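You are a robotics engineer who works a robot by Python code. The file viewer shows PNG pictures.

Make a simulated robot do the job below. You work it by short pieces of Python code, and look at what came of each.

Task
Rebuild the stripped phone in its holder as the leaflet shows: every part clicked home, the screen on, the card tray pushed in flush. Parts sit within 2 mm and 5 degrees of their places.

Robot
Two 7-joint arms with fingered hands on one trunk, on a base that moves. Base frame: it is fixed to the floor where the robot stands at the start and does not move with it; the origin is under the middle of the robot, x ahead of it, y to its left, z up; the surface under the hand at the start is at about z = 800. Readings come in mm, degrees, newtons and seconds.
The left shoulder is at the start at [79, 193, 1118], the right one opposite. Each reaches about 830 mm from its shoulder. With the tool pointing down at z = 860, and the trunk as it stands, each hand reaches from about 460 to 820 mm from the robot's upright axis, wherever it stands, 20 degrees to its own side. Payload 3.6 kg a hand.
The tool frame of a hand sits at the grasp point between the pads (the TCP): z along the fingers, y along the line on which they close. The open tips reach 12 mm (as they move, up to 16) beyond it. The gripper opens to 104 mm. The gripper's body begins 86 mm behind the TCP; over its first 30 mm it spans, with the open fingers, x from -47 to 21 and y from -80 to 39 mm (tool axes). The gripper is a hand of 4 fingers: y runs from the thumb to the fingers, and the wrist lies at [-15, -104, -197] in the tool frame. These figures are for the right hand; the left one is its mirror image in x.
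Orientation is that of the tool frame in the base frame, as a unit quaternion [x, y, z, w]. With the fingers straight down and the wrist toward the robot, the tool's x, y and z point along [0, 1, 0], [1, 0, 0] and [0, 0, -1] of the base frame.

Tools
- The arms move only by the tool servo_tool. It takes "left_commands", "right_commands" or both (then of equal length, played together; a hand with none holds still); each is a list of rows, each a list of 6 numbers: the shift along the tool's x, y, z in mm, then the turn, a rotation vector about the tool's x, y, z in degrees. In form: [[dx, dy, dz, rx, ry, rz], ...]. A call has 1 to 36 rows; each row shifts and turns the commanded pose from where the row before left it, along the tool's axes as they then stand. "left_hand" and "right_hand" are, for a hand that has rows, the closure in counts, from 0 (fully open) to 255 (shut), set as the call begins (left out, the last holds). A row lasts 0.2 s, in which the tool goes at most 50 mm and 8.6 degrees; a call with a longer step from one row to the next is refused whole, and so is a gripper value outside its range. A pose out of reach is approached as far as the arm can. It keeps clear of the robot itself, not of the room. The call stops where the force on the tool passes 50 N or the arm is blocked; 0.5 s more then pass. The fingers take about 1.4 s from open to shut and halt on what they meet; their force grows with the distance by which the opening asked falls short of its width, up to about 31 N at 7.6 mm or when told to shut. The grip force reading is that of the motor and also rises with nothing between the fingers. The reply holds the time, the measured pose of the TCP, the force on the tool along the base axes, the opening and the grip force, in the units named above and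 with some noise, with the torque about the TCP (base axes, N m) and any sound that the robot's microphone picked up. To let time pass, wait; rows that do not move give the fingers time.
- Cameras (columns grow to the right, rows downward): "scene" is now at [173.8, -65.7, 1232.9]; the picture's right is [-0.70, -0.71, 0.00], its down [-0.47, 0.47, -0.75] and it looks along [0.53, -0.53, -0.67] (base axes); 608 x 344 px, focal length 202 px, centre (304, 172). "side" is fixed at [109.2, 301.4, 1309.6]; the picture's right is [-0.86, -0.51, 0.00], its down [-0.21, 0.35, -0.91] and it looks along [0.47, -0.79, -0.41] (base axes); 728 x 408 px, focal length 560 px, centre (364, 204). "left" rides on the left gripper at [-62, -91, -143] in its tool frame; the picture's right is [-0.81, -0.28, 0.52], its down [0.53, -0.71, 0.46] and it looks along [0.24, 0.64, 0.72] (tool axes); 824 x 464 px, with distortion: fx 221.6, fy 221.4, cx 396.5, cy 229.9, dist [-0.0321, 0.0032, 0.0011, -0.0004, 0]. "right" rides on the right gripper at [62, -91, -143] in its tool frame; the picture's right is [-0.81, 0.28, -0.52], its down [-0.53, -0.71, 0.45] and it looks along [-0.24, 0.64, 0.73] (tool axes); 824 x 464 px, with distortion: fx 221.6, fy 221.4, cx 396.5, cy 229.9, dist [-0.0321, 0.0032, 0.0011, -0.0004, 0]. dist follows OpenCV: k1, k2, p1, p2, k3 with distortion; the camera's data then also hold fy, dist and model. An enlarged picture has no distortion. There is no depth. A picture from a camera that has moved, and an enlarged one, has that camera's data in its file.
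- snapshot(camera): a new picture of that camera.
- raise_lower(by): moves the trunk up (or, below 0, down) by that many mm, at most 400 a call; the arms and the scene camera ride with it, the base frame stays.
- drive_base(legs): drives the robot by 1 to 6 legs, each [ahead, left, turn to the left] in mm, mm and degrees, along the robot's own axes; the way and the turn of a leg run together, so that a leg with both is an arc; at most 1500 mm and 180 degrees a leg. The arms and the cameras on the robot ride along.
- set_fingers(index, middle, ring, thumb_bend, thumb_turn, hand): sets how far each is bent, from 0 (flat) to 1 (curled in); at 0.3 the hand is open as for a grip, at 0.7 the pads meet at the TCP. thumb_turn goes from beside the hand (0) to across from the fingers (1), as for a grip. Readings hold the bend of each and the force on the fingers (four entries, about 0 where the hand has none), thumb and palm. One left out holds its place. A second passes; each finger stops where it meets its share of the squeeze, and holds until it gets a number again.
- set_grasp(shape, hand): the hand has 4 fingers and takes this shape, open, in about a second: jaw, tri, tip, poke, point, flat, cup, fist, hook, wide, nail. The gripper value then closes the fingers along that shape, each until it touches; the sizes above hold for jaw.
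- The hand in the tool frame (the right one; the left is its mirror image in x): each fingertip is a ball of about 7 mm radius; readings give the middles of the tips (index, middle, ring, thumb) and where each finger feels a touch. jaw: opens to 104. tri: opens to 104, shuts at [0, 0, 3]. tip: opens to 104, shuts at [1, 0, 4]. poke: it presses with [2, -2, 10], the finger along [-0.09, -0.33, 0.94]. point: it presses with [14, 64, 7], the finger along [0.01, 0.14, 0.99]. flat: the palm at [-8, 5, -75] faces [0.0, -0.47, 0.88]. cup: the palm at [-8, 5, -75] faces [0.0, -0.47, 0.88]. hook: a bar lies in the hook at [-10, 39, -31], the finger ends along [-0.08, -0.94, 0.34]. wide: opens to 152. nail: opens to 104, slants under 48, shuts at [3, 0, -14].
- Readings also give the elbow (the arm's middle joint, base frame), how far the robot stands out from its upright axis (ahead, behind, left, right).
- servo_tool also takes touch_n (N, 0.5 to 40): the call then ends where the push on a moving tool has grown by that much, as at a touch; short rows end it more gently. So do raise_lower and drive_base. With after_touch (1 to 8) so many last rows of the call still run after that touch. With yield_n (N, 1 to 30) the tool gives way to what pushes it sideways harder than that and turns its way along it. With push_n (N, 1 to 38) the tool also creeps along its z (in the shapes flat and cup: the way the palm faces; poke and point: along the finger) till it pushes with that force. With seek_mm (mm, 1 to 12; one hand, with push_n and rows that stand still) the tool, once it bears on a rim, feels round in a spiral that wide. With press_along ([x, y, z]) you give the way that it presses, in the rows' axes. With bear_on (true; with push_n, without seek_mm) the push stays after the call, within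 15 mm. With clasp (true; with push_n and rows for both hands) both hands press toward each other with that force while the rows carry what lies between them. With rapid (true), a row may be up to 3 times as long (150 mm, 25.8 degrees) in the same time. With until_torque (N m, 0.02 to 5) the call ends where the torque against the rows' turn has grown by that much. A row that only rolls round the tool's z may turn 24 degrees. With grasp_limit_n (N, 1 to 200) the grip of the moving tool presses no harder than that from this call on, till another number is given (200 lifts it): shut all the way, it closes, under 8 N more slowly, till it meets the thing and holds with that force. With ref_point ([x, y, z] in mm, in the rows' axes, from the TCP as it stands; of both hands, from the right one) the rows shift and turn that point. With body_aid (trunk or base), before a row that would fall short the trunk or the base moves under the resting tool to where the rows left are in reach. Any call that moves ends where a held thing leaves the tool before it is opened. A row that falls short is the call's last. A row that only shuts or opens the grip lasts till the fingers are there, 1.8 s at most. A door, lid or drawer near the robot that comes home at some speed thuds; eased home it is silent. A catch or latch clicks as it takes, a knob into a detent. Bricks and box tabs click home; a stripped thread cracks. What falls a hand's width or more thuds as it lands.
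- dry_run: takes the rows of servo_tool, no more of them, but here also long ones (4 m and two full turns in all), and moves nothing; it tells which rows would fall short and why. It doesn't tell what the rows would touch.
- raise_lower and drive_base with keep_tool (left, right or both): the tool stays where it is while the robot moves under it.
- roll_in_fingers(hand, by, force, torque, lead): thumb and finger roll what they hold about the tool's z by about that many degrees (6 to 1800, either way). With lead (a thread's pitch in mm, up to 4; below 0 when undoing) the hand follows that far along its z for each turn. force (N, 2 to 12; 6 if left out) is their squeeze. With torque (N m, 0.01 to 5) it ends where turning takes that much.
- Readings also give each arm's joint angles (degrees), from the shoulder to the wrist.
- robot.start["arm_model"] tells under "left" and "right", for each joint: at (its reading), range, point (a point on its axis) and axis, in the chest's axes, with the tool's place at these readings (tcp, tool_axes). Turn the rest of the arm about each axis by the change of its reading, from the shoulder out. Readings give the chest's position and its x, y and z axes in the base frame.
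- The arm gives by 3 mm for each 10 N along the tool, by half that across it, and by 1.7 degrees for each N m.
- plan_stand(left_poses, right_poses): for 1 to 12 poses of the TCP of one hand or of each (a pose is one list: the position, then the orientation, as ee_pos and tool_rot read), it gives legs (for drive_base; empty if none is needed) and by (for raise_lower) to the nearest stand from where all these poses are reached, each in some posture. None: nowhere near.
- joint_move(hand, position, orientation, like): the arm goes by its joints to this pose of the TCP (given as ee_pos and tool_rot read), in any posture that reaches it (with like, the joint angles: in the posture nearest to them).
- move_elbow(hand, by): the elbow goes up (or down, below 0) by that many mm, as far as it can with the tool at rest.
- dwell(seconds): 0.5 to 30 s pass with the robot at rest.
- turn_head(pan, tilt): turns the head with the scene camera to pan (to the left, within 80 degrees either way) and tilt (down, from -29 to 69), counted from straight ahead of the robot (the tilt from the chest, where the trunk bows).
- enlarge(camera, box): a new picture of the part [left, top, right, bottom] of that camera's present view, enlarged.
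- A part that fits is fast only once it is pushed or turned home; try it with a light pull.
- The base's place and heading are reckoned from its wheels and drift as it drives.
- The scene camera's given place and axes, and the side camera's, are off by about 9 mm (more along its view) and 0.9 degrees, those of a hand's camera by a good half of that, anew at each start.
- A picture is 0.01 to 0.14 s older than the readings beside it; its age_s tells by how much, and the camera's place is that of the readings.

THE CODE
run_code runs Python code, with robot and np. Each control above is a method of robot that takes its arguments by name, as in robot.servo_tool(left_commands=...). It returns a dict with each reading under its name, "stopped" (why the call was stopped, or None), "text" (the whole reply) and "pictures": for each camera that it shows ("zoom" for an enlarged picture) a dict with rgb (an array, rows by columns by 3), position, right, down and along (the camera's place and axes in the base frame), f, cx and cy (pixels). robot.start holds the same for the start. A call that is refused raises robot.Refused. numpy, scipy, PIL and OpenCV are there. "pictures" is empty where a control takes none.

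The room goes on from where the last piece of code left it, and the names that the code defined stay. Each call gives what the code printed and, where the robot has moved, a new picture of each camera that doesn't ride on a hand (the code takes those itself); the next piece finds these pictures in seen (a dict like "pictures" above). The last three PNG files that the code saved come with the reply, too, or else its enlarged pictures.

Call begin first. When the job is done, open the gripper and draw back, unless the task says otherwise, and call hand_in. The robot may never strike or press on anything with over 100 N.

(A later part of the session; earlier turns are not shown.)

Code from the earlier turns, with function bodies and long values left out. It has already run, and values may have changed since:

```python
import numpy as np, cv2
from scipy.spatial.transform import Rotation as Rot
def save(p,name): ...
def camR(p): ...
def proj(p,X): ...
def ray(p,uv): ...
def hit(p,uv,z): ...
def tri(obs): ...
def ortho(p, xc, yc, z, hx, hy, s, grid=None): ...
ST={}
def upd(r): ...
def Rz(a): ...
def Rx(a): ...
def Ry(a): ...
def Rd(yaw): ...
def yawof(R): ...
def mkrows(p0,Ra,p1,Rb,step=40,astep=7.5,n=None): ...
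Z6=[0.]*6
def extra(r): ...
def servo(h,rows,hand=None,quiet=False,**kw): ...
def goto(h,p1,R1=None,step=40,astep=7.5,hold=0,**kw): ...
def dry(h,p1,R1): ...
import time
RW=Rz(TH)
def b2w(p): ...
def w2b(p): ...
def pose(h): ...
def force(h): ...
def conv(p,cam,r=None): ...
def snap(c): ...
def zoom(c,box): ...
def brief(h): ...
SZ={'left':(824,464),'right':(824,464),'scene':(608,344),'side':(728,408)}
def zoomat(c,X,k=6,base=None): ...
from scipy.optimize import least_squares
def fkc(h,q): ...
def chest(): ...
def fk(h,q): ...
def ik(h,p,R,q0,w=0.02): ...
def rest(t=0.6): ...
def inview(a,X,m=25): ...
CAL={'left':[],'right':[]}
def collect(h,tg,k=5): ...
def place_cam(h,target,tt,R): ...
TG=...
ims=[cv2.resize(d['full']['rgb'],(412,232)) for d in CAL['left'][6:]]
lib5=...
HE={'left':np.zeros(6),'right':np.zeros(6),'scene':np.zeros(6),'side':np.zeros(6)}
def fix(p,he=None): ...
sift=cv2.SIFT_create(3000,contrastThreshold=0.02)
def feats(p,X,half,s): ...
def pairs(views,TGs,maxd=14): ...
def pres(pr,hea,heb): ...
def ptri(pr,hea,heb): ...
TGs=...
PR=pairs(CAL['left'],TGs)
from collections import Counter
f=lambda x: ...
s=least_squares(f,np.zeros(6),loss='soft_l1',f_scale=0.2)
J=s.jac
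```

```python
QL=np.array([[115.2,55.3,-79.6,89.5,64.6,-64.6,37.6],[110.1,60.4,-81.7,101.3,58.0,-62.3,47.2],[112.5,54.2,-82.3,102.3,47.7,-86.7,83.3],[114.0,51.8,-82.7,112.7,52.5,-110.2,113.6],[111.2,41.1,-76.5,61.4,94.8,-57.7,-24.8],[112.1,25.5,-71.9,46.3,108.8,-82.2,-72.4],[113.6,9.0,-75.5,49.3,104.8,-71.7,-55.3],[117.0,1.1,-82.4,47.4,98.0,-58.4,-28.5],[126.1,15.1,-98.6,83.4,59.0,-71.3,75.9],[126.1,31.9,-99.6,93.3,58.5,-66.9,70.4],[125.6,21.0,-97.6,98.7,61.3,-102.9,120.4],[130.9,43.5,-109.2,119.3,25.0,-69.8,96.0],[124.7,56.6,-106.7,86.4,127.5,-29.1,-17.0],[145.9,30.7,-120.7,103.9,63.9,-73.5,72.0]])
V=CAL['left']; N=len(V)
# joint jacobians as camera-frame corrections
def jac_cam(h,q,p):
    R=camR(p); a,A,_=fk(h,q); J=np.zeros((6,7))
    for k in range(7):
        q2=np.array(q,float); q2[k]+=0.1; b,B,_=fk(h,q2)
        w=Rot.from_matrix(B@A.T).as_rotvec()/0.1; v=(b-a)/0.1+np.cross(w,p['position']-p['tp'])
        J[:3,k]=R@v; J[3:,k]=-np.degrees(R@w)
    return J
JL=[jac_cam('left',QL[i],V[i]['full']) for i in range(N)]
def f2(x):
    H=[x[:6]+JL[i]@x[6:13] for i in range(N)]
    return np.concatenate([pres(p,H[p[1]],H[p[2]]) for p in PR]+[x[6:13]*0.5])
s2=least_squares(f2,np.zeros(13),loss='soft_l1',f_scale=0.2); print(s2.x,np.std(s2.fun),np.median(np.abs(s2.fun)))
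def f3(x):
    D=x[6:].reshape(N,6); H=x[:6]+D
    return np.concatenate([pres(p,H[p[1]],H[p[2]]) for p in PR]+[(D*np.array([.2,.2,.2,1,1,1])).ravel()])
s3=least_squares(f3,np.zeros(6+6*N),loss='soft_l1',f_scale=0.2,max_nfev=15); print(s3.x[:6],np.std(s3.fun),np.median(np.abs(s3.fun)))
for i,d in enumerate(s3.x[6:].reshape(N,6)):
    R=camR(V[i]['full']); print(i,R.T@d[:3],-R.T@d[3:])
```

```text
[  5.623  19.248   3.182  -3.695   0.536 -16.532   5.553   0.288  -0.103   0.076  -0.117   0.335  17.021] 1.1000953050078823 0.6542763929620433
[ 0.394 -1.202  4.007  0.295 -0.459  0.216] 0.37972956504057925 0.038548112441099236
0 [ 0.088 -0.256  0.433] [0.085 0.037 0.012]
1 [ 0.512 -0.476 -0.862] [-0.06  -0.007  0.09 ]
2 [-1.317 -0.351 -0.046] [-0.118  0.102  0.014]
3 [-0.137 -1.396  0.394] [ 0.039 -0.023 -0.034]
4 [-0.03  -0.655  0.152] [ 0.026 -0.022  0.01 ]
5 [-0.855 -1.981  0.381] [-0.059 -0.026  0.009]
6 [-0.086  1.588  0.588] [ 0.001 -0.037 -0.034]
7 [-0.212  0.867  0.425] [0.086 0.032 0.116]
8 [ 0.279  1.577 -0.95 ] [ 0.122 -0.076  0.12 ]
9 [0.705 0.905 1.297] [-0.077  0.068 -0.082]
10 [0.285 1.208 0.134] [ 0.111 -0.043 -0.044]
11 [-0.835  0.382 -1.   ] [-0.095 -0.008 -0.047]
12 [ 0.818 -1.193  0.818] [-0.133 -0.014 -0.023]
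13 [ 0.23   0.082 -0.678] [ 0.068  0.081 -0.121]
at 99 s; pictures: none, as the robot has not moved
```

```python
HE['left']=s3.x[:6].copy(); DL=s3.x[6:].reshape(N,6)
VF=[{n:fix(p,HE['left']+DL[i]) for n,p in V[i].items()} for i in range(N)]
H=[HE['left']+DL[i] for i in range(N)]
for n in TGs:
    Z=[np.median(ptri(p,H[p[1]],H[p[2]])[:,2]) for p in PR if p[0]==n]; print(n,np.percentile(Z,[25,50,75]))
save(np.vstack([ortho(VF[9]['ph'],555,-40,826,50,100,7,10),ortho(VF[8]['ph2'],555,-40,826,50,100,7,10)]),'a.png')
```

```text
board [807.092 807.492 807.787]
batt [815.177 815.225 815.251]
pl [824.998 826.005 826.459]
pr [825.028 825.159 825.77 ]
p8 [806.275 808.226 810.723]
p4 [806.124 806.264 806.35 ]
at 99 s; pictures: a.png
```

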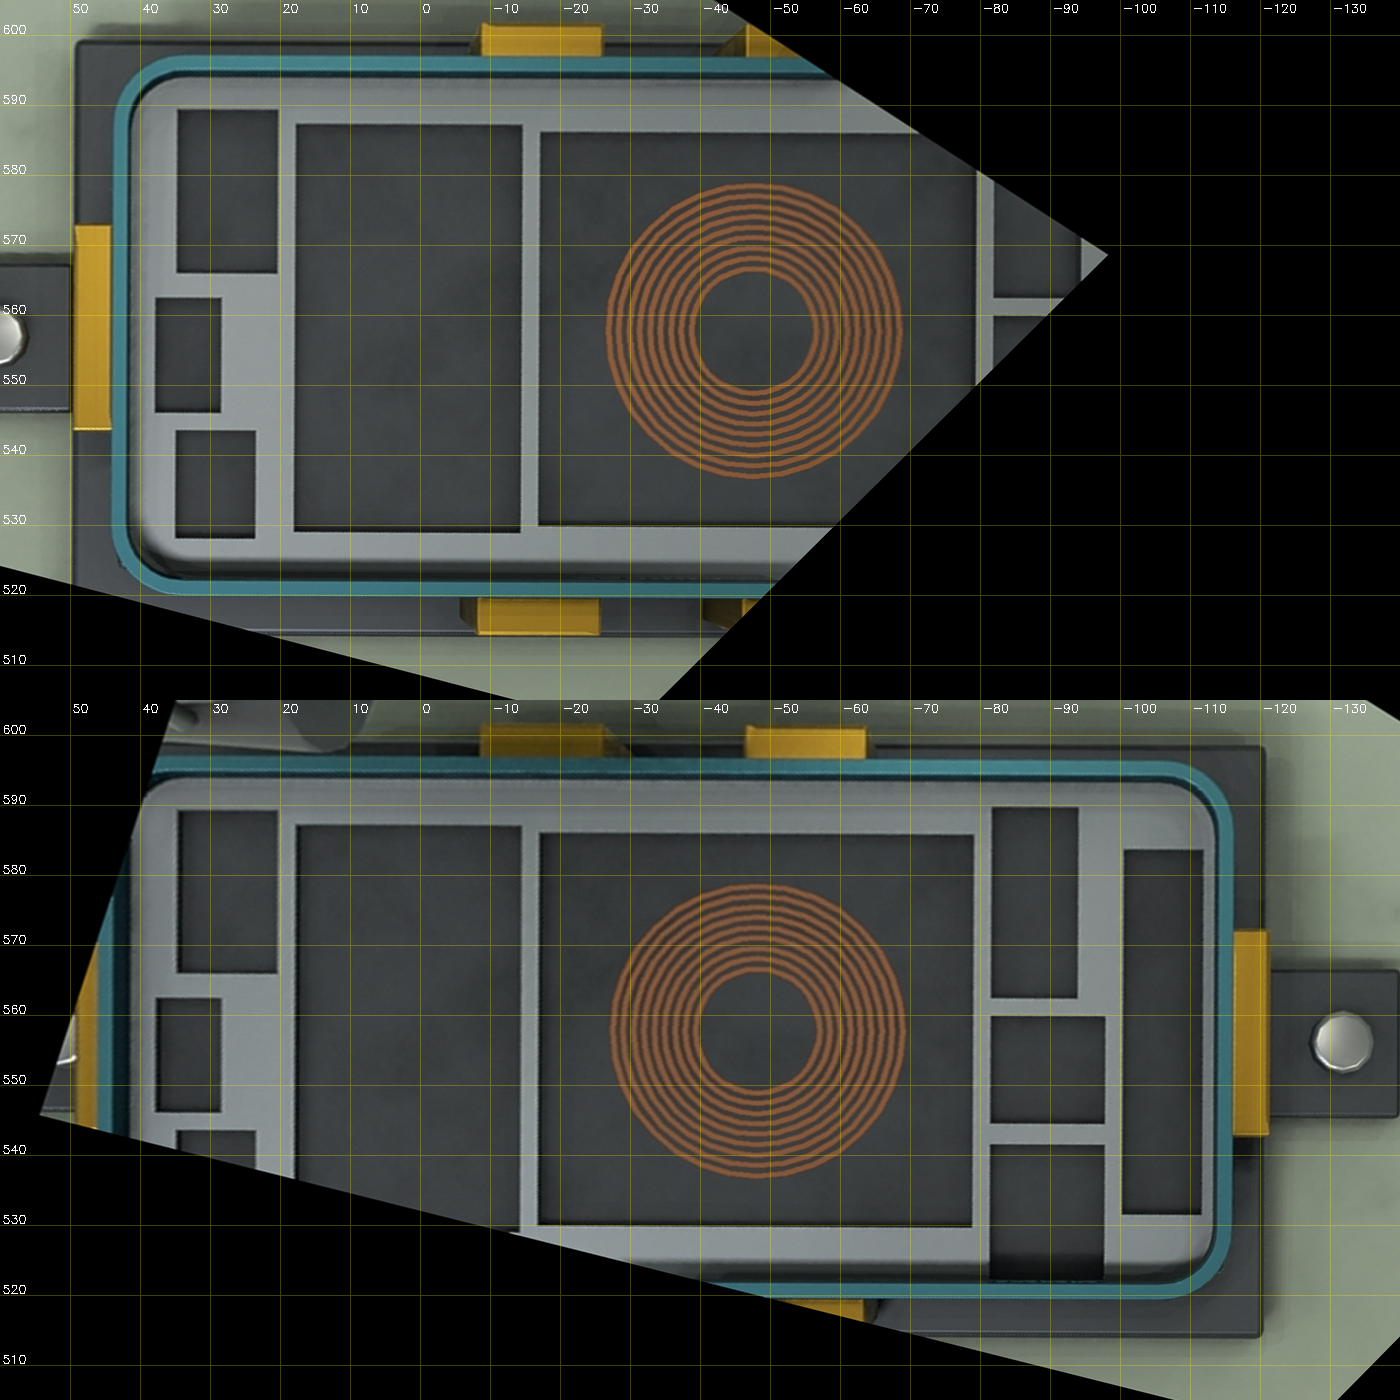

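```python
def best(views,X,minres=0):
    # most magnified picture of a view that holds X
    b=None
    for n,p in views.items():
        u,v=proj(p,X); H_,W_=p['rgb'].shape[:2]
        c=(np.asarray(X)-p['position'])@camR(p).T
        m=min(u,W_-u,v,H_-v)*c[2]/p['f']
        if c[2]>0 and m>10:
            sc=p['f']+min(m,20)*5
            if b is None or sc>b[0]: b=(sc,p)
    return b[1] if b else None
def sheet(rows):
    return np.vstack([np.hstack(r) for r in rows])
def lab(im,t):
    im=im.copy(); cv2.putText(im,t,(4,im.shape[0]-6),0,0.5,(255,255,255),1); return im
rows=[]
for X in([545,132,808],[612,208,806],[610,152,807],[543,268,806]):
    rows.append([lab(ortho(best(VF[i],X),X[0],X[1],X[2],20,20,7,10),str(i)) for i in(0,1,3,4,5)])
save(sheet(rows),'a.png')
```

```text
at 99 s; pictures: a.png
```

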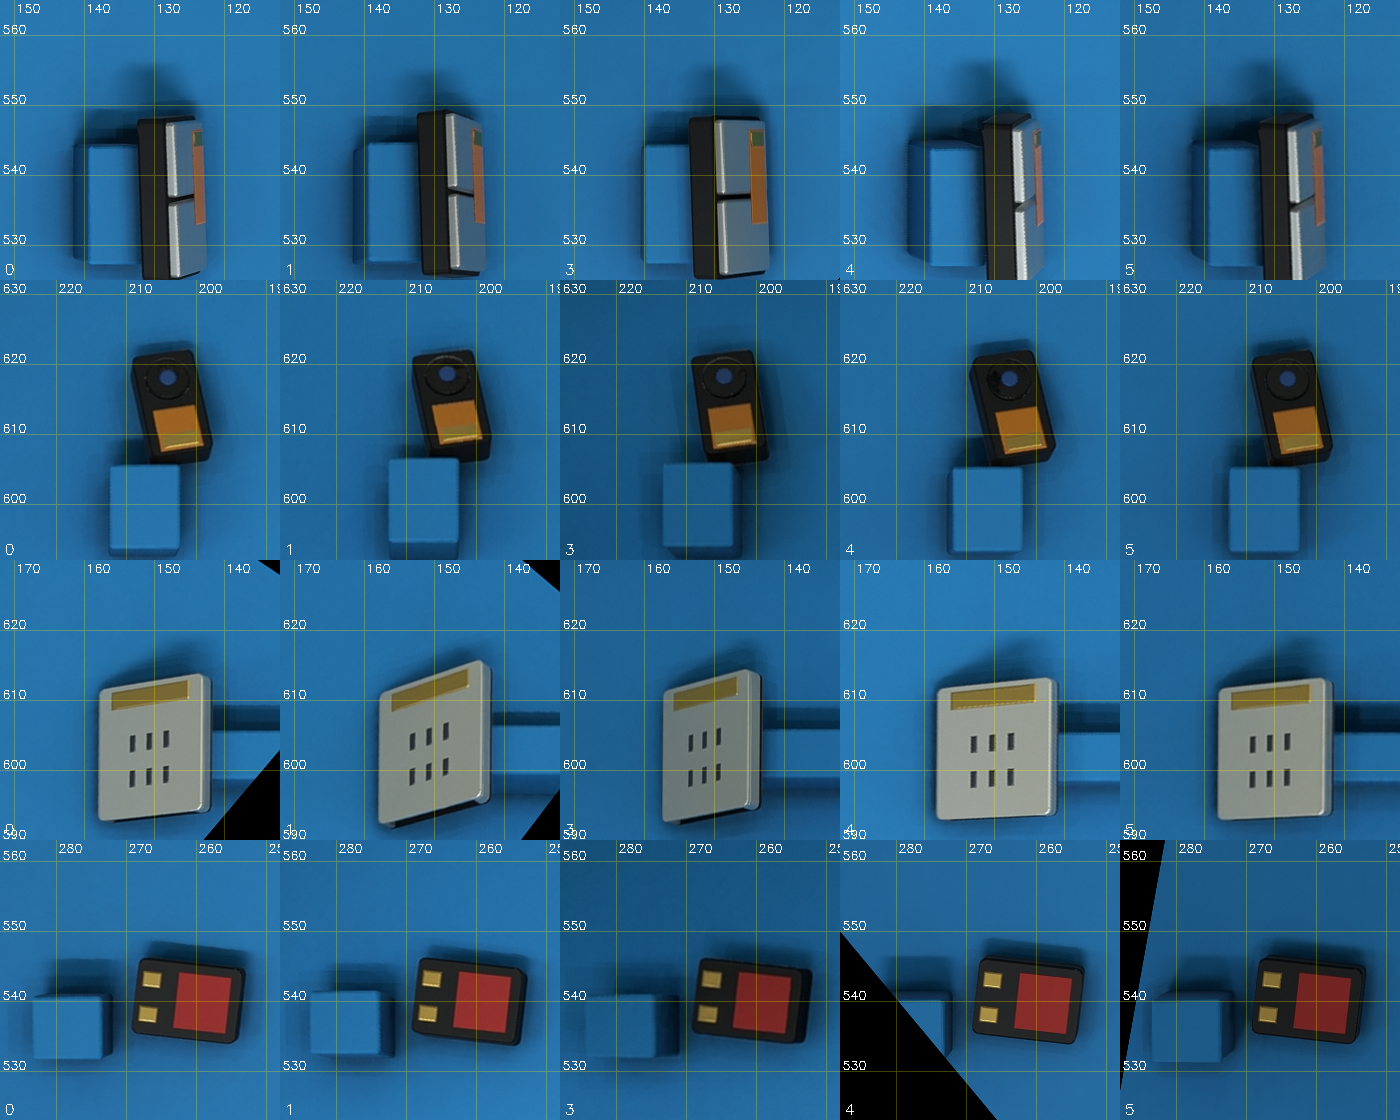

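```python
def jmove(h,p,R,like=None):
    a=dict(hand=h,position=[float(x) for x in w2b(p)],orientation=[float(x) for x in Rot.from_matrix(RW@R).as_quat()])
    if like is not None: a['like']=[float(x) for x in like]
    r=upd(robot.joint_move(**a)); print(brief(h),extra(r),ST[h+'_joint angles']); return r
goto('left',[580,260,950],Rd(0))
q,e,m=ik('right',np.array([560,-260,1000.]),Rd(0),[110,55,-80,100,58,-62,47]); print(q,e,m)
jmove('right',[560,-260,1000],Rd(0),q)
print(ST['stands out'])
```

```text
left t=101.6 p=[577.6 259.3 950.6] yaw=-0.2 z=[ 0.001 -0.006 -1.   ] F=[ 0.7  0.5 -0.4] w=35.5 g=0.1 ff=[0.0, 0.1, 0.0, 0.0, 0.0, 0.1] stop=None left joints allow a turn about the tool's z of: [130.0, -160.0]
[116.273  63.061 -70.287 110.258  66.54  -79.288  46.179] 0.0003035826188059135 33.741902793730134
right t=105.0 p=[ 560.3 -258.9  999.8] yaw=-0.2 z=[ 0.001  0.002 -1.   ] F=[-0.6  1.3  0. ] w=97.7 g=0.0 ff=[0.1, 0.0, 0.0, 0.0, 0.0, 0.0] stop=None  [115.4, 62.6, -66.8, 110.3, 66.6, -81.6, 45.7]
[642.0, 274.0, 525.0, 530.0]
at 105 s; pictures: scene, side
```

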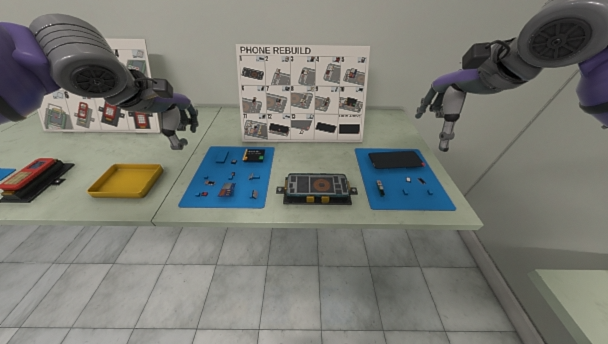

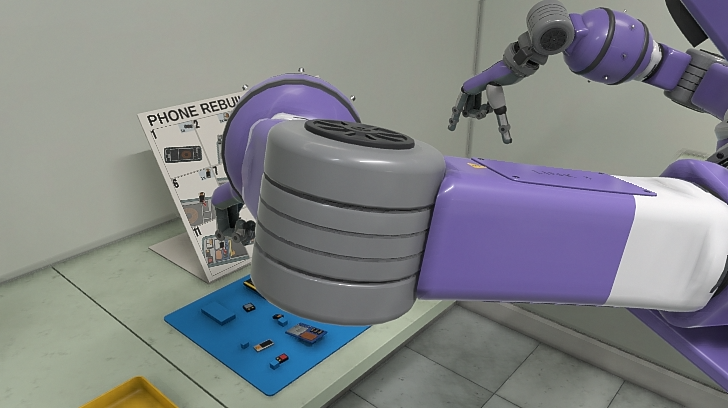

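```python
TGR={'p9':[558,-207,812],'p13':[590,-310,805],'scr':[670,-280,815],'ph':[560,10,828],'ph2':[560,-85,828],'pl':[560,30,828],'pr':[560,-95,828],'batt':[695,162,815],'board':[565,212,808]}
first=True
for R,tg,tt in[(Rd(0),[590,-290,805],(62,-70,90)),(Rd(-35),[590,-270,805],(62,-60,90)),(Rd(45),[590,-280,805],(62,-60,90)),(Rd(85),[560,-230,805],(62,-60,90)),(Rd(90),[560,-80,826],(60,-70,70)),(Rd(45),[560,-40,826],(60,-70,70)),(Rd(0),[560,-80,826],(62,-70,70)),(Rd(0),[560,10,826],(62,-60,70)),(Rd(-40),[560,-60,826],(62,-60,80)),(Ry(-25)@Rd(0),[560,-100,826],(62,-90,90)),(Rx(25)@Rd(30),[560,-140,826],(62,-30,110)),(Rx(-20)@Rd(0),[560,-140,826],(90,-30,100))]:
    p=place_cam('right',tg,tt,R)
    if p[2]<885: print('low',p); p[2]=885
    t=dry('right',p,R)
    if 'every row' not in t: print(p,t); continue
    goto('right',p,R,hand=170 if first else None,quiet=True); first=False
    d=collect('right',TGR); print(list(d),ST['right_joint angles'])
ims=[cv2.resize(d['full']['rgb'],(412,232)) for d in CAL['right']]
while len(ims)%3: ims.append(ims[0]*0)
save(np.vstack([np.hstack(ims[i:i+3]) for i in range(0,len(ims),3)]),'a.png')
```

```text
!! right t=108.7 p=[ 661.  -351.2  892.5] yaw=0.4 z=[ 0.    -0.003 -1.   ] F=[0.8 0.9 0.1] w=36.4 g=5.3 ff=[0.0, 0.1, 0.0, 0.1, 0.1, 0.0] stop=None right joints allow a turn about the tool's z of: [100.0, -60.0]
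['full', 'p9', 'p13', 'scr'] [105.0, 55.5, -68.4, 77.2, 65.8, -60.5, 21.9]
!! right t=110.9 p=[ 604.1 -357.   898.5] yaw=-35.1 z=[ 0.  0. -1.] F=[-0.  -0.5 -0.3] w=35.1 g=0.0 ff=[0.0, 0.0, 0.0, 0.1, 0.0, 0.0] stop=None right joints allow a turn about the tool's z of: [100.0, -120.0]
['full', 'p9', 'p13', 'scr'] [104.3, 59.7, -70.3, 96.2, 47.2, -82.6, 70.3]
!! right t=114.1 p=[ 675.2 -281.6  894.5] yaw=45.0 z=[-0.005  0.004 -1.   ] F=[ 0.  -0.2 -0.2] w=35.1 g=0.1 ff=[0.1, 0.1, 0.1, 0.0, 0.1, 0.0] stop=None right joints allow a turn about the tool's z of: [140.0, -20.0]
['full', 'p9', 'p13', 'scr', 'ph', 'ph2', 'pl', 'pr', 'batt'] [108.1, 43.0, -65.4, 55.7, 95.6, -66.7, -38.6]
!! right t=116.3 p=[ 626.4 -175.1  896.9] yaw=85.3 z=[ 0.004  0.    -1.   ] F=[-1.1 -0.   0.1] w=35.1 g=0.1 ff=[0.0, 0.0, 0.1, 0.0, 0.0, 0.0] stop=None right joints allow a turn about the tool's z of: [200.0, -20.0]
['full', 'p9', 'scr', 'ph', 'ph2', 'pl', 'pr', 'batt', 'board'] [107.5, 33.4, -63.9, 55.4, 103.8, -82.9, -67.1]
!! right t=118.3 p=[621.6 -10.6 895.9] yaw=89.6 z=[-0.01  -0.003 -1.   ] F=[-0.3  0.2  0.1] w=35.1 g=0.1 ff=[0.0, 0.0, 0.0, 0.1, 0.0, 0.0] stop=None right joints allow a turn about the tool's z of: [180.0, -20.0]
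['full', 'ph', 'ph2', 'pl', 'pr', 'batt', 'board'] [109.5, 15.7, -66.8, 53.3, 99.3, -77.7, -57.0]
!! right t=120.5 p=[653.3 -33.3 898.3] yaw=45.2 z=[-0.003  0.005 -1.   ] F=[0.  1.  0.2] w=35.1 g=0.1 ff=[0.0, 0.0, 0.0, 0.1, 0.0, 0.1] stop=None right joints allow a turn about the tool's z of: [120.0, -50.0]
['full', 'ph', 'ph2', 'pl', 'pr', 'batt', 'board'] [111.2, 26.3, -75.9, 74.1, 78.1, -59.2, 0.7]
!! right t=123.0 p=[ 627.  -143.   895.5] yaw=-0.2 z=[ 0.005 -0.004 -1.   ] F=[0.2 0.9 0.3] w=35.1 g=0.0 ff=[0.1, 0.0, 0.0, 0.0, 0.0, 0.0] stop=None right joints allow a turn about the tool's z of: [110.0, -110.0]
['full', 'p9', 'p13', 'scr', 'ph', 'ph2', 'pl', 'pr', 'batt'] [110.6, 40.6, -78.7, 96.7, 50.9, -74.0, 58.0]
!! right t=124.5 p=[619.2 -50.4 894.3] yaw=-0.2 z=[-0.007 -0.005 -1.   ] F=[ 0.8  0.9 -0.6] w=35.1 g=0.1 ff=[0.0, 0.0, 0.0, 0.0, 0.0, 0.1] stop=None right joints allow a turn about the tool's z of: [100.0, -110.0]
['full', 'p9', 'p13', 'scr', 'ph', 'ph2', 'pl', 'pr', 'batt'] [111.5, 27.6, -79.9, 93.4, 47.8, -80.1, 65.9]
!! right t=126.8 p=[ 566.9 -143.3  905.7] yaw=-39.9 z=[ 0.009  0.005 -1.   ] F=[ 0.4  0.1 -0.4] w=35.1 g=0.0 ff=[0.0, 0.0, 0.0, 0.0, 0.0, 0.0] stop=None right joints allow a turn about the tool's z of: [90.0, -240.0]
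['full', 'p9', 'p13', 'scr', 'ph', 'ph2', 'pl', 'pr'] [111.8, 35.0, -79.7, 106.1, 46.8, -106.8, 102.1]
!! right t=129.3 p=[ 603.1 -163.   945. ] yaw=0.3 z=[ 0.42  -0.004 -0.907] F=[-0.7 -0.2  0.3] w=35.1 g=0.1 ff=[0.0, 0.0, 0.0, 0.0, 0.0, 0.0] stop=None right joints allow a turn about the tool's z of: [110.0, -50.0]
['full', 'p9', 'p13', 'scr', 'ph', 'ph2', 'pl', 'pr', 'batt'] [111.0, 54.5, -84.9, 121.2, 23.3, -69.4, 78.0]
!! right t=131.6 p=[ 617.7 -220.7  908.5] yaw=27.4 z=[ 0.002  0.427 -0.904] F=[-0.1 -1.   0.2] w=35.1 g=0.0 ff=[0.0, 0.0, 0.0, 0.1, 0.1, 0.1] stop=None right joints allow a turn about the tool's z of: [160.0, -60.0]
['full', 'p9', 'p13', 'scr', 'ph', 'ph2', 'pl', 'pr', 'batt', 'board'] [111.7, 60.3, -85.2, 83.4, 119.2, -40.0, -16.1]
!! right t=134.2 p=[ 590.4 -188.8  952.2] yaw=-0.0 z=[ 0.002 -0.343 -0.939] F=[-0.8 -0.4 -0.5] w=35.1 g=0.1 ff=[0.0, 0.1, 0.0, 0.0, 0.0, 0.0] stop=None right joints allow a turn about the tool's z of: [120.0, -140.0]
['full', 'p9', 'p13', 'scr', 'ph', 'ph2', 'pr'] [137.2, 40.9, -104.8, 105.4, 58.2, -82.3, 61.2]
at 135 s; pictures: scene, side, a.png
```

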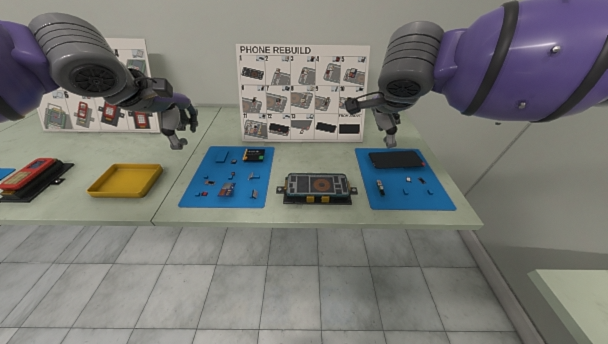

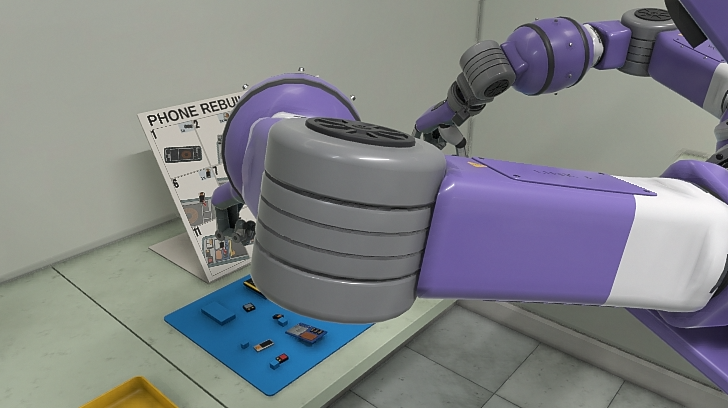

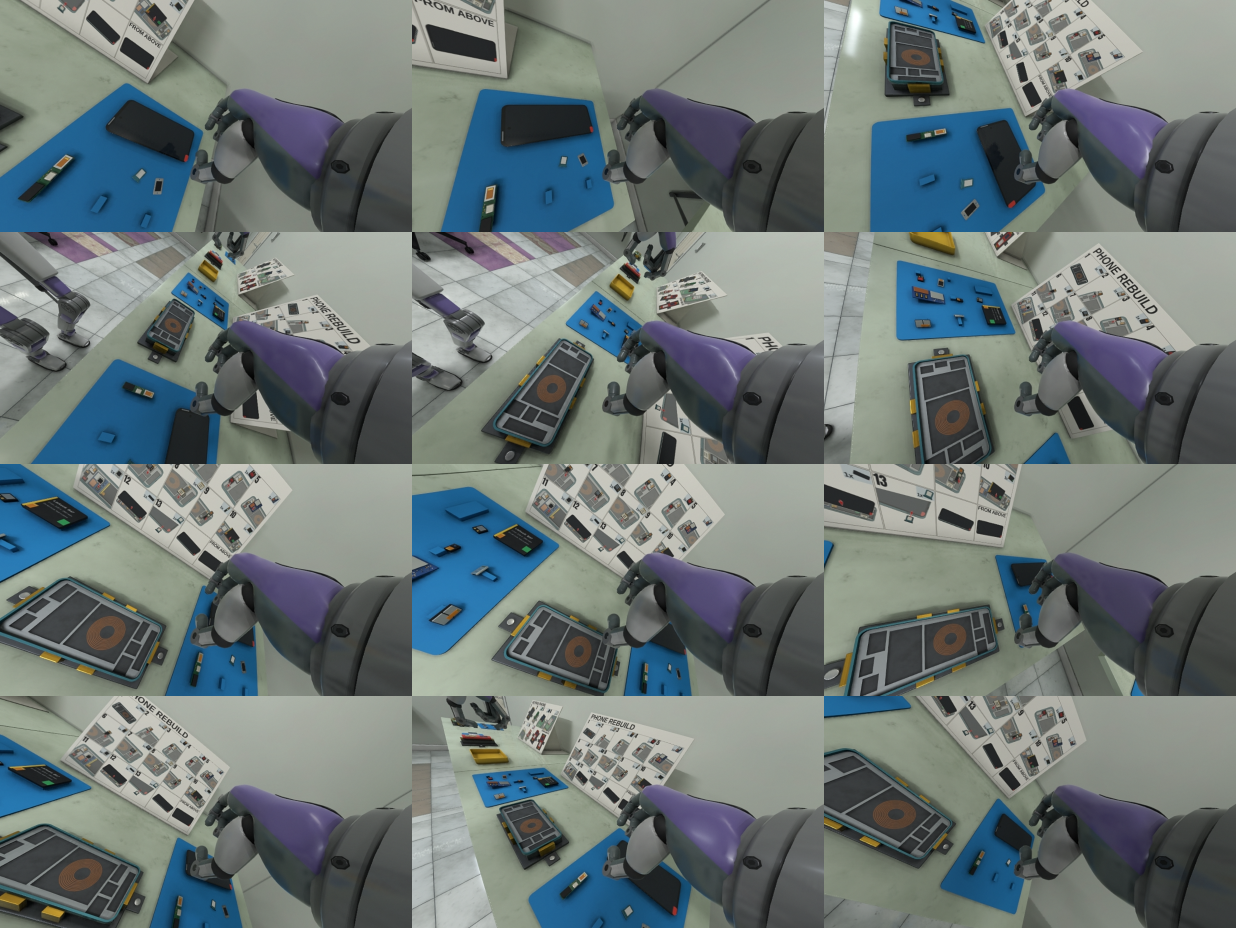

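```python
lib6=r'''
from scipy.ndimage import map_coordinates, gaussian_filter1d
def gray(p):
    if '_g' not in p: p['_g']=p['rgb'].astype(np.float32).mean(2)
    return p['_g']
def cdirs(p,X):
    c=(X-p['position'])@camR(p).T; return c/np.linalg.norm(c,axis=-1,keepdims=True)
def find_edges(p,P,Nn,T,r,img=None,sign=1,thr=8,step=0.06):
    # P points, Nn normals, T tangents; the picture gets brighter along +Nn*sign
    img=gray(p) if img is None else img
    ss=np.arange(-r,r+1e-6,step); ts=np.array([-.4,-.2,0,.2,.4])
    X=P[:,None,None]+Nn[:,None,None]*ss[None,:,None,None]+T[:,None,None]*ts[None,None,:,None]
    uv=proj(p,X)-0.5; H,W=img.shape
    ok=((uv[...,0]>2)&(uv[...,0]<W-3)&(uv[...,1]>2)&(uv[...,1]<H-3)).all((1,2))&((P-p['position'])@camR(p)[2]>20)
    I=map_coordinates(img,[uv[...,1],uv[...,0]],order=1).mean(2)
    D=gaussian_filter1d(I,0.11/step,axis=1,order=1,mode='nearest')/step*0.3
    D=np.abs(D) if sign==0 else D*sign
    k=np.clip(D.argmax(1),1,len(ss)-2); ii=np.arange(len(P))
    a,b,c=D[ii,k-1],D[ii,k],D[ii,k+1]
    off=ss[k]+step*np.clip(0.5*(a-c)/np.minimum(a-2*b+c,-1e-6),-1,1)
    ok&=(b>thr)&(k>1)&(k<len(ss)-2)
    return off,ok,b
PK={2:[566.1,589.4,20.3,34.7],3:[546.2,562.5,28.4,37.8],4:[528.1,543.5,23.5,35],5:[529,587.2,-14.5,18],10:[530,586,-79,-17],6:[562.5,589.7,-94,-81.5],7:[544.5,560,-97.8,-81.4],8:[522.5,541.5,-97.8,-81.4],9:[531.5,583.7,-111.8,-100.3]}
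PH={'z':826.2,'yaw':0.0,'c':np.array([558.,-35.,0])}
def ph2w(X,ph=None):
    ph=ph or PH; return (np.asarray(X,float)-ph['c'])@Rz(ph['yaw']).T+ph['c']
def w2ph(X,ph=None):
    ph=ph or PH; return (np.asarray(X,float)-ph['c'])@Rz(ph['yaw'])+ph['c']
def pocket_samples(keys,sp=1.5):
    P=[];Nn=[];T=[];ID=[]
    for k in keys:
        u0,u1,v0,v1=PK[k]
        for e in range(4):
            if k==8 and e==0: continue
            a,b=(v0,v1) if e<2 else (u0,u1)
            n=min(int((b-a-2)/sp)+1,14)
            for t in np.linspace(a+1.2,b-1.2,n):
                P.append([PK[k][e],t,PH['z']] if e<2 else [t,PK[k][e],PH['z']])
                Nn.append([[-1,0,0],[1,0,0],[0,-1,0],[0,1,0]][e]); T.append([0,1,0] if e<2 else [1,0,0]); ID.append((k,e))
    R=Rz(PH['yaw'])
    return ph2w(np.array(P,float)),np.array(Nn,float)@R.T,np.array(T,float)@R.T,np.array(ID)
def pocket_obs(p,keys,r):
    P,Nn,T,ID=pocket_samples(keys)
    off,ok,b=find_edges(p,P,Nn,T,r,thr=12)
    return cdirs(p,(P+Nn*off[:,None])[ok]),ID[ok]
def pocket_res(p,c,ID,pk=None,ph=None):
    pk=pk or PK; ph=ph or PH
    d=c@camR(p); X=w2ph(p['position']+d*((ph['z']-p['position'][2])/d[:,2])[:,None],ph)
    tab=np.zeros((14,4))
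    for k in pk: tab[k]=pk[k]
    return np.where(ID[:,1]<2,X[:,0],X[:,1])-tab[ID[:,0],ID[:,1]]
PRI=np.array([.1,.1,.1,1.,1.,1.])
def locate(ps,keys=None,x0=None,rs=(2.5,1.2,0.6),verbose=True):
    # ps: pictures taken from one pose; returns the per-view correction
    keys=keys or list(PK); x=np.zeros(6) if x0 is None else np.array(x0,float); he=HE[ps[0]['cam']]
    for p in ps: gray(p)
    for r in rs:
        O=[pocket_obs(fix(p,he+x),keys,r) for p in ps]
        f=lambda x: np.concatenate([pocket_res(fix(p,he+x),*o) for p,o in zip(ps,O) if len(o[0])]+[x*PRI*2])
        s=least_squares(f,x,loss='cauchy',f_scale=max(0.1,r/5)); x=s.x
    e=s.fun[:-6]
    if verbose: print('locate',ps[0]['cam'],'n',len(e),'inl',int((np.abs(e)<0.15).sum()),'med %.3f'%np.median(np.abs(e)),'dW',camR(ps[0]).T@x[:3],'rot',x[3:])
    return x
'''
open('lib6.py','w').write(lib6); exec(lib6)
PH['yaw']=-0.2
LX={}
for i in range(N):
    ps=[V[i][n] for n in('pl','pr','ph','ph2') if n in V[i]]
    if i>=6: print(i,end=' '); LX['left',i]=locate(ps,x0=DL[i],rs=(1.2,0.6))
VR=CAL['right']; NR=len(VR)
TGsR={'p9':([558,-207,812],35,7),'p13':([585,-310,805],45,7),'pl':([555,15,826],45,7),'pr':([555,-85,826],45,7),'batt':([690,162,815],42,7)}
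PRR=pairs(VR,TGsR,maxd=20); print(len(PRR),Counter(p[0] for p in PRR))
s=least_squares(lambda x: np.concatenate([pres(p,x,x) for p in PRR]),np.zeros(6),loss='soft_l1',f_scale=0.5); print(s.x,np.median(np.abs(s.fun)))
HE['right']=s.x.copy()
for i in range(4,NR):
    ps=[VR[i][n] for n in('pl','pr','ph','ph2') if n in VR[i]]
    print(i,end=' '); LX['right',i]=locate(ps,rs=(4,2.5,1.2,0.6))
```

```text
6 locate left n 796 inl 747 med 0.052 dW [1.234 0.803 0.449] rot [-0.01  -0.38  -0.095]
7 locate left n 375 inl 360 med 0.039 dW [1.318 0.255 0.414] rot [ 0.205 -0.506  0.005]
8 locate left n 1012 inl 943 med 0.055 dW [ 0.391  1.198 -1.004] rot [ 0.021  0.167 -0.19 ]
9 locate left n 768 inl 736 med 0.046 dW [ 2.024 -0.417  1.383] rot [ 0.24  -0.091 -0.447]
10 locate left n 767 inl 696 med 0.051 dW [1.387 0.552 0.226] rot [-0.049  0.213 -0.355]
11 locate left n 778 inl 741 med 0.053 dW [-0.2   -0.12  -0.539] rot [-0.026 -0.135 -0.245]
12 locate left n 1127 inl 990 med 0.063 dW [ 1.64  -1.365  0.914] rot [-0.102 -0.134 -0.117]
13 locate left n 329 inl 310 med 0.051 dW [ 1.274 -0.313 -0.093] rot [-0.007 -0.083 -0.499]
121 Counter({'pr': 44, 'batt': 23, 'p9': 21, 'p13': 18, 'pl': 15})
[-2.074 -8.441  7.638 -0.337  0.129  0.006] 0.4579128493753589
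4 locate right n 770 inl 712 med 0.055 dW [-0.292  0.777 -5.292] rot [ 0.009 -0.189 -0.037]
5 locate right n 684 inl 630 med 0.049 dW [ 0.053 -0.815 -4.555] rot [ 0.026  0.057 -0.309]
6 locate right n 708 inl 661 med 0.051 dW [ 0.078  1.025 -4.   ] rot [ 0.329 -0.007 -0.086]
7 locate right n 891 inl 842 med 0.047 dW [ 2.57  -0.262 -4.485] rot [ 0.436  0.202 -0.103]
8 locate right n 659 inl 616 med 0.052 dW [ 1.522  0.194 -3.923] rot [ 0.482 -0.009  0.048]
9 locate right n 724 inl 686 med 0.048 dW [ 1.067  0.762 -3.923] rot [ 0.133 -0.024 -0.061]
10 locate right n 1170 inl 1042 med 0.061 dW [-1.085  3.221 -3.641] rot [ 0.108 -0.193 -0.06 ]
11 locate right n 520 inl 494 med 0.054 dW [-0.817  0.453 -4.494] rot [ 0.01  -0.024 -0.233]
at 135 s; pictures: none, as the robot has not moved
```

```python
from scipy.sparse import lil_matrix
views=[('left',i) for i in range(N)]+[('right',i) for i in range(NR)]
vid={v:i for i,v in enumerate(views)}
D0=np.zeros((len(views),6))
for v in views: D0[vid[v]]=LX.get(v,DL[v[1]] if v[0]=='left' else np.zeros(6))
OBS=[]
for v,x in LX.items():
    d=CAL[v[0]][v[1]]
    for n in('pl','pr','ph','ph2'):
        if n in d:
            q=fix(d[n],HE[v[0]]+x); c,ID=pocket_obs(q,list(PK),0.5)
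            e=pocket_res(q,c,ID); ok=np.abs(e)<0.3
            if ok.sum()>10: OBS.append((v,d[n],c[ok][::2],ID[ok][::2]))
ALLP=[('left',p) for p in PR]+[('right',p) for p in PRR]
ALLP=[(h,p[:5]+(p[5][:12],p[6][:12])) for h,p in ALLP]
keys=list(PK); nv=len(views); o1=12+6*nv
def unpack(x):
    he={'left':x[:6],'right':x[6:12]}; D=x[12:o1].reshape(nv,6)
    pk={k:x[o1+4*i:o1+4*i+4] for i,k in enumerate(keys)}; ph={'z':x[-2],'yaw':x[-1],'c':PH['c']}
    return he,D,pk,ph
def fb(x,sp=False):
    he,D,pk,ph=unpack(x); out=[];cols=[]
    hc=lambda h:list(range(0,6)) if h=='left' else list(range(6,12)); vc=lambda v:list(range(12+6*vid[v],18+6*vid[v]))
    for v,p,c,ID in OBS:
        out.append(pocket_res(fix(p,he[v[0]]+D[vid[v]]),c,ID,pk,ph))
        if sp: cols.append(hc(v[0])+vc(v)+list(range(o1,len(x))))
    for h,p in ALLP:
        out.append(0.7*pres(p,he[h]+D[vid[h,p[1]]],he[h]+D[vid[h,p[2]]]))
        if sp: cols.append(hc(h)+vc((h,p[1]))+vc((h,p[2])))
    for v in views:
        out.append(D[vid[v]]*np.array([.08,.08,.08,.8,.8,.8]))
        if sp: cols.append(vc(v))
    if sp:
        S=lil_matrix((sum(map(len,out)),len(x))); r=0
        for o,c in zip(out,cols): S[r:r+len(o),c]=1; r+=len(o)
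        return S
    return np.concatenate(out)
x=np.r_[HE['left'],HE['right'],D0.ravel(),np.concatenate([PK[k] for k in keys]),PH['z'],PH['yaw']]
S=fb(x,True)
from scipy.optimize._numdiff import approx_derivative, group_columns
G=group_columns(S); t0=time.time()
for it in range(8):
    r=fb(x); J=approx_derivative(fb,x,method='2-point',abs_step=1e-4,sparsity=(S,G),f0=r).toarray()
    w=1/(1+(r/(0.12 if it>2 else 0.5))**2); w[-6*nv:]=1
    A=J.T@(J*w[:,None])+1e-6*np.eye(len(x)); dx=-np.linalg.solve(A,J.T@(w*r)); x=x+dx
    print(it,np.median(np.abs(r)),np.abs(dx).max(),round(time.time()-t0))
he,D,pk,ph=unpack(x); print(he,ph); print(np.sqrt(np.diag(np.linalg.inv(A)))[:12]*0.08)
for k in keys: print(k,pk[k],pk[k][1]-pk[k][0],pk[k][3]-pk[k][2])
for v in views: print(v,camR(CAL[v[0]][v[1]]['full']).T@D[vid[v]][:3],D[vid[v]][3:])
```

```text
0 0.059008379876594574 3.406941119945346 4
1 0.019286405906766967 0.3013171312178458 8
2 0.01889061654284011 0.36878305111946 11
3 0.018807935188431057 1.2357529408790895 15
4 0.018098057735315365 0.10981747183724723 20
5 0.01797900266103536 0.02055768721013574 23
6 0.01798045429443107 0.00439278654521276 28
7 0.01795847259561195 0.0012366840160352337 33
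{'left': array([-0.391, -2.11 ,  2.943,  0.269, -0.461,  0.156]), 'right': array([-3.547, -7.906,  9.477, -0.193,  0.106,  0.061])} {'z': np.float64(826.9634188680845), 'yaw': np.float64(-0.3164295586903946), 'c': array([558., -35.,   0.])}
[0.684 0.606 0.81  0.047 0.045 0.054 0.694 0.629 0.818 0.048 0.047 0.054]
2 [565.768 589.256  19.933  34.428] 23.487929504117233 14.495336536480334
3 [545.801 562.291  27.927  37.428] 16.49032674196667 9.500642290785184
4 [527.827 543.323  22.937  34.43 ] 15.495982447233587 11.492455473662933
5 [528.822 587.255 -15.013  17.452] 58.43313351361235 32.46537384274636
10 [529.822 586.25  -79.914 -17.499] 56.42794429660239 62.41463287363764
6 [562.769 590.241 -94.89  -82.39 ] 27.472436886958576 12.499501292303407
7 [544.798 560.293 -98.883 -82.389] 15.495388775157153 16.493677575222634
8 [522.5   541.828 -98.882 -82.39 ] 19.32794206614369 16.49147595411617
9 [ 531.817  584.247 -112.865 -101.357] 52.43002410919814 11.508275828886994
('left', 0) [0.08  0.129 0.469] [ 0.036  0.041 -0.027]
('left', 1) [ 0.436 -0.198 -0.939] [0.018 0.01  0.109]
('left', 2) [-1.445 -0.495 -0.141] [ 0.06  -0.054  0.024]
('left', 3) [-0.216 -1.408  0.377] [-0.08  -0.013  0.017]
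('left', 4) [ 0.199 -0.215  0.132] [ 0.025  0.031 -0.011]
('left', 5) [-0.361 -1.456  0.4  ] [-0.055  0.036  0.032]
('left', 6) [0.175 1.18  0.214] [ 0.045 -0.023 -0.061]
('left', 7) [-0.28   0.547  0.164] [0.054 0.018 0.016]
('left', 8) [ 0.41   0.812 -0.613] [0.102 0.123 0.043]
('left', 9) [0.758 0.051 1.058] [ 0.06  -0.054 -0.081]
('left', 10) [0.24  0.709 0.399] [-0.06   0.026  0.001]
('left', 11) [-0.48   0.191 -1.028] [-0.048 -0.101  0.048]
('left', 12) [ 0.576 -1.534  0.565] [-0.124 -0.014  0.04 ]
('left', 13) [ 0.04   0.419 -0.58 ] [-0.032 -0.026 -0.149]
('right', 0) [-0.286  0.726  0.168] [ 0.012  0.022 -0.055]
('right', 1) [0.156 0.535 0.524] [ 0.045  0.047 -0.019]
('right', 2) [ 1.241  0.448 -0.22 ] [-0.039 -0.008  0.018]
('right', 3) [-0.421  0.808  0.275] [-0.091 -0.005  0.071]
('right', 4) [ 0.406  0.043 -0.926] [-0.064 -0.007  0.04 ]
('right', 5) [-0.151 -0.935 -0.359] [ 0.047  0.025 -0.051]
('right', 6) [-0.614  0.102  0.199] [ 0.07  -0.068  0.004]
('right', 7) [ 1.172 -0.516 -0.821] [ 0.083  0.015 -0.002]
('right', 8) [-0.12  -0.224  0.134] [ 0.008 -0.008 -0.027]
('right', 9) [-0.389 -0.298  0.209] [-0.008  0.026  0.062]
('right', 10) [-0.528 -0.181  0.076] [-0.021 -0.03  -0.041]
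('right', 11) [-0.602  0.723  0.273] [-0.043 -0.009 -0.   ]
at 135 s; pictures: none, as the robot has not moved
```

```python
HE['left']=he['left'].copy(); HE['right']=he['right'].copy()
PH['z']=float(ph['z']); PH['yaw']=float(ph['yaw'])
for k in keys: PK[k]=[float(a) for a in pk[k]]
VF={v:{n:fix(p,HE[v[0]]+D[vid[v]]) for n,p in CAL[v[0]][v[1]].items()} for v in views}
import pickle; pickle.dump((HE,PH,PK),open('cal.pkl','wb'))
_extra=extra
def extra(r): return ' | '.join(l for l in _extra(r).split(' | ') if 'joints allow' not in l)
# look at left fingers from the side
goto('right',[600,-120,900],Rd(45),quiet=True)
goto('left',[600,110,1000],Rd(0),hand=215)
rest(1.0); print(ST['left_fingertips'],ST['left_width'])
a=snap('right'); save(a,'a.png')
```

```text
left t=138.3 p=[600.9 110.3 999.2] yaw=-0.1 z=[-0.001 -0.002 -1.   ] F=[-0.7 -0.6 -1.2] w=15.0 g=0.1 ff=[0.0, 0.0, 0.0, 0.0, 0.0, 0.1] stop=None 
[[-2.8, 15.2, -14.0], [8.6, -4.6, -47.5], [25.3, -7.3, -54.5], [-1.6, -16.1, -15.5]] 16.5
at 139 s; pictures: scene, side, a.png
```

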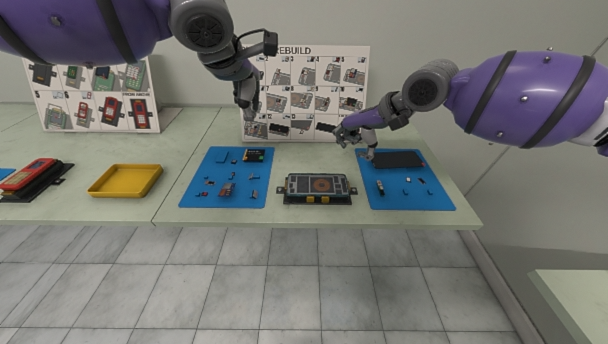

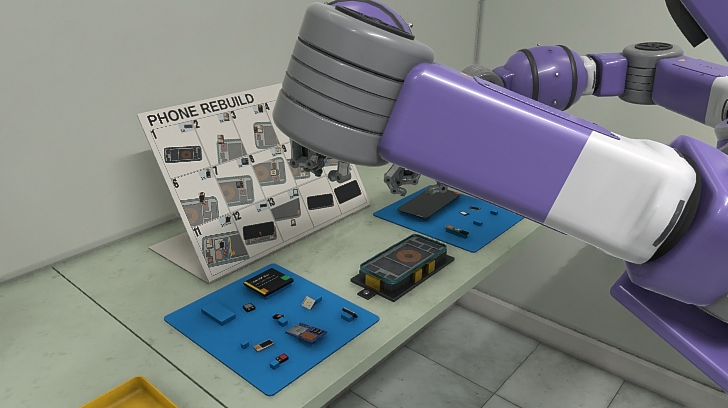

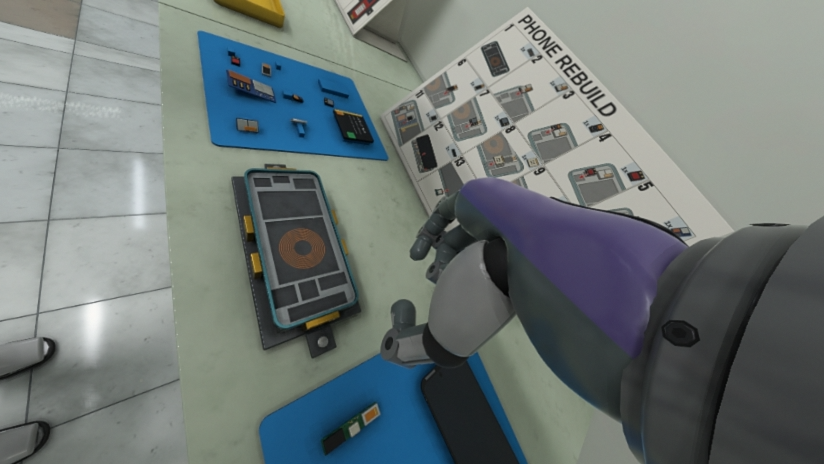

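```python
goto('right',[580,-250,930],Rd(0),quiet=True)
R=Ry(15)@Rd(-90)
print(dry('left',[450,30,1080],R))
goto('left',[450,30,1080],R); upd(robot.turn_head(pan=0,tilt=35)); rest()
ims=[]
for c in(215,245,190):
    servo('left',[Z6]*4,hand=c); rest(); print(ST['left_fingertips'],ST['left_width'])
    p,R=pose('left'); z=zoomat('scene',p+R@[0,0,-15],6); ims.append(z['rgb'])
ims.append(zoomat('left',p+R@[0,0,-12],5)['rgb'][58:402,108:716])
save(sheet([ims[:2],ims[2:]]),'a.png')
```

```text
every row is in reach
left fingertips at the last pose, as now bent (base frame): [[384.0, -403.0, 1095.0], [408.0, -388.0, 1123.0], [425.0, -388.0, 1127.0], [391.0, -373.0, 1095.0]]
left t=144.2 p=[ 452.2   32.3 1081. ] yaw=-89.9 z=[-0.257 -0.004 -0.966] F=[ 0.1 -0.2 -0.8] w=16.5 g=0.0 ff=[0.1, 0.0, 0.1, 0.0, 0.0, 0.0] stop=None 
left t=146.7 p=[ 453.1   31.8 1080.5] yaw=-89.6 z=[-0.258 -0.007 -0.966] F=[0.2 0.  0.1] w=16.5 g=0.0 ff=[0.0, 0.0, 0.1, 0.0, 0.1, 0.1] stop=None 
[[-2.8, 15.2, -14.0], [8.6, -4.6, -47.5], [25.3, -7.3, -54.5], [-1.6, -16.1, -15.5]] 16.5
left t=148.9 p=[ 453.1   31.8 1080.5] yaw=-89.6 z=[-0.258 -0.007 -0.966] F=[0.6 0.5 0.5] w=3.9 g=0.0 ff=[0.1, 0.0, 0.0, 0.0, 0.0, 0.1] stop=None 
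[[-4.0, 9.0, -13.4], [8.6, -4.6, -47.5], [25.3, -7.3, -54.5], [-2.9, -9.5, -15.1]] 3.9
left t=150.9 p=[ 453.1   31.8 1080.5] yaw=-89.6 z=[-0.258 -0.007 -0.966] F=[ 0.1 -0.1 -0.3] w=25.4 g=0.2 ff=[0.0, 0.0, 0.1, 0.0, 0.0, 0.0] stop=None 
[[-1.8, 20.6, -13.2], [8.6, -4.6, -47.5], [25.3, -7.3, -54.5], [-1.8, -20.4, -15.2]] 25.4
at 152 s; pictures: scene, side, a.png
```

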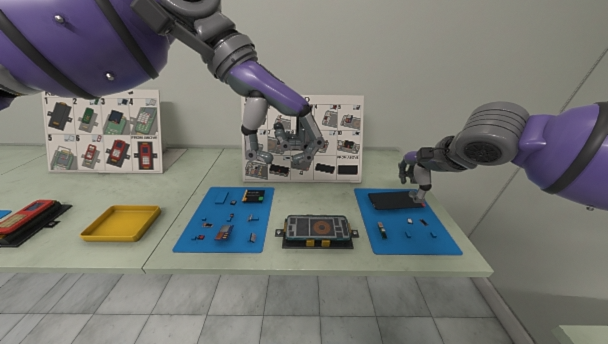

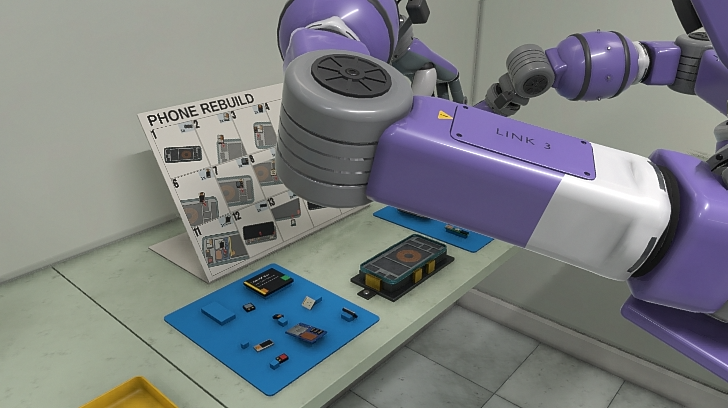

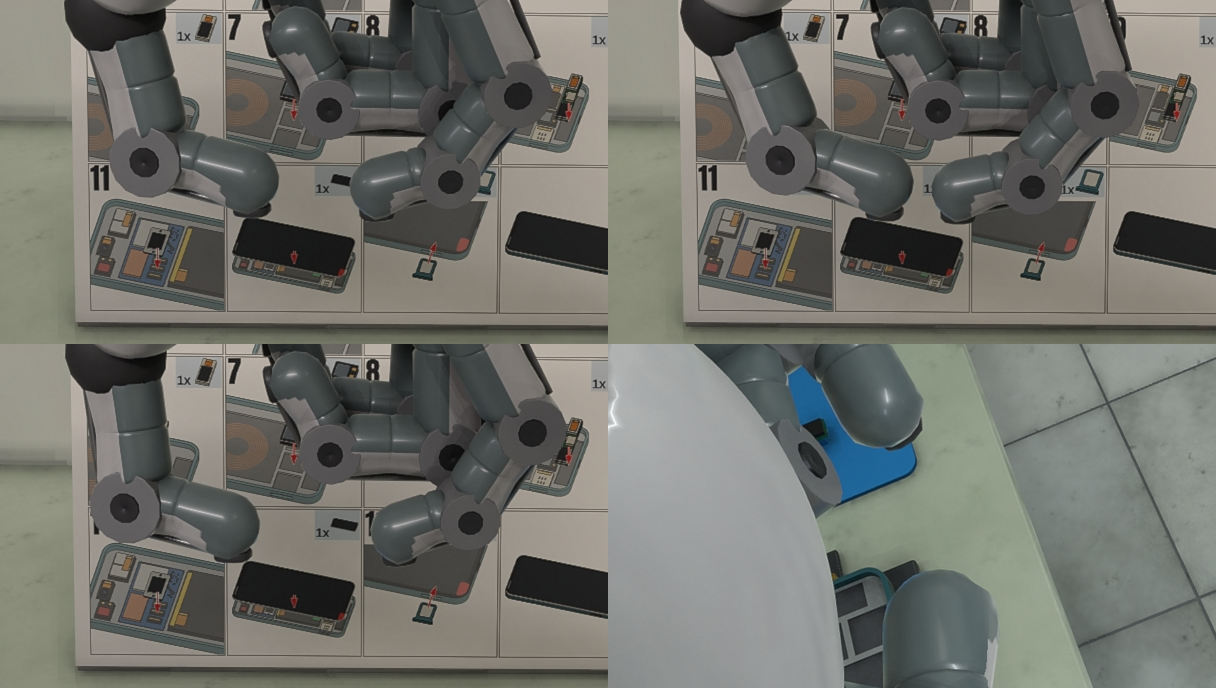

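```python
ims=[]
upd(robot.set_grasp(shape='tip',hand='left'))
for c in(215,245):
    servo('left',[Z6]*6,hand=c); rest(); print(ST['left_fingertips'],ST['left_width'],ST['left_bend'])
    p,R=pose('left'); z=zoomat('scene',p+R@[0,0,-10],6); ims.append(z['rgb'])
    if c==215: own=zoomat('left',p+R@[0,0,3],5)['rgb'][58:402,108:716]
ims.append(own)
upd(robot.set_grasp(shape='poke',hand='left')); rest(); print(ST['left_fingertips'],ST['left_width'],ST['left_bend'])
z=zoomat('scene',p+R@[0,0,-10],6); ims.append(z['rgb'])
save(sheet([ims[:2],ims[2:]]),'a.png')
```

```text
left t=155.5 p=[ 453.1   31.8 1080.5] yaw=-89.6 z=[-0.258 -0.007 -0.966] F=[0.3 0.9 0.3] w=17.2 g=0.0 ff=[0.0, 0.0, 0.0, 0.1, 0.0, 0.0] stop=None 
[[0.7, 14.6, 3.7], [8.6, -4.6, -47.5], [25.3, -7.3, -54.5], [0.4, -16.0, 2.9]] 17.2 [0.63, 0.93, 0.95, 0.63, 1.0]
left t=158.5 p=[ 453.1   31.8 1080.5] yaw=-89.6 z=[-0.258 -0.007 -0.966] F=[0.1 0.8 0.6] w=4.9 g=0.2 ff=[0.0, 0.1, 0.1, 0.0, 0.0, 0.0] stop=None 
[[-1.3, 9.2, 4.4], [8.6, -4.6, -47.5], [25.4, -7.3, -56.6], [-0.2, -10.2, 2.4]] 4.9 [0.67, 0.93, 0.95, 0.68, 1.0]
[[-2.3, -0.4, 2.3], [9.8, -4.2, -47.4], [25.1, -7.3, -56.1], [-6.9, -3.1, -39.4]] 0.1 [0.71, 0.93, 0.95, 1.0, 1.0]
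at 161 s; pictures: scene, side, a.png
```

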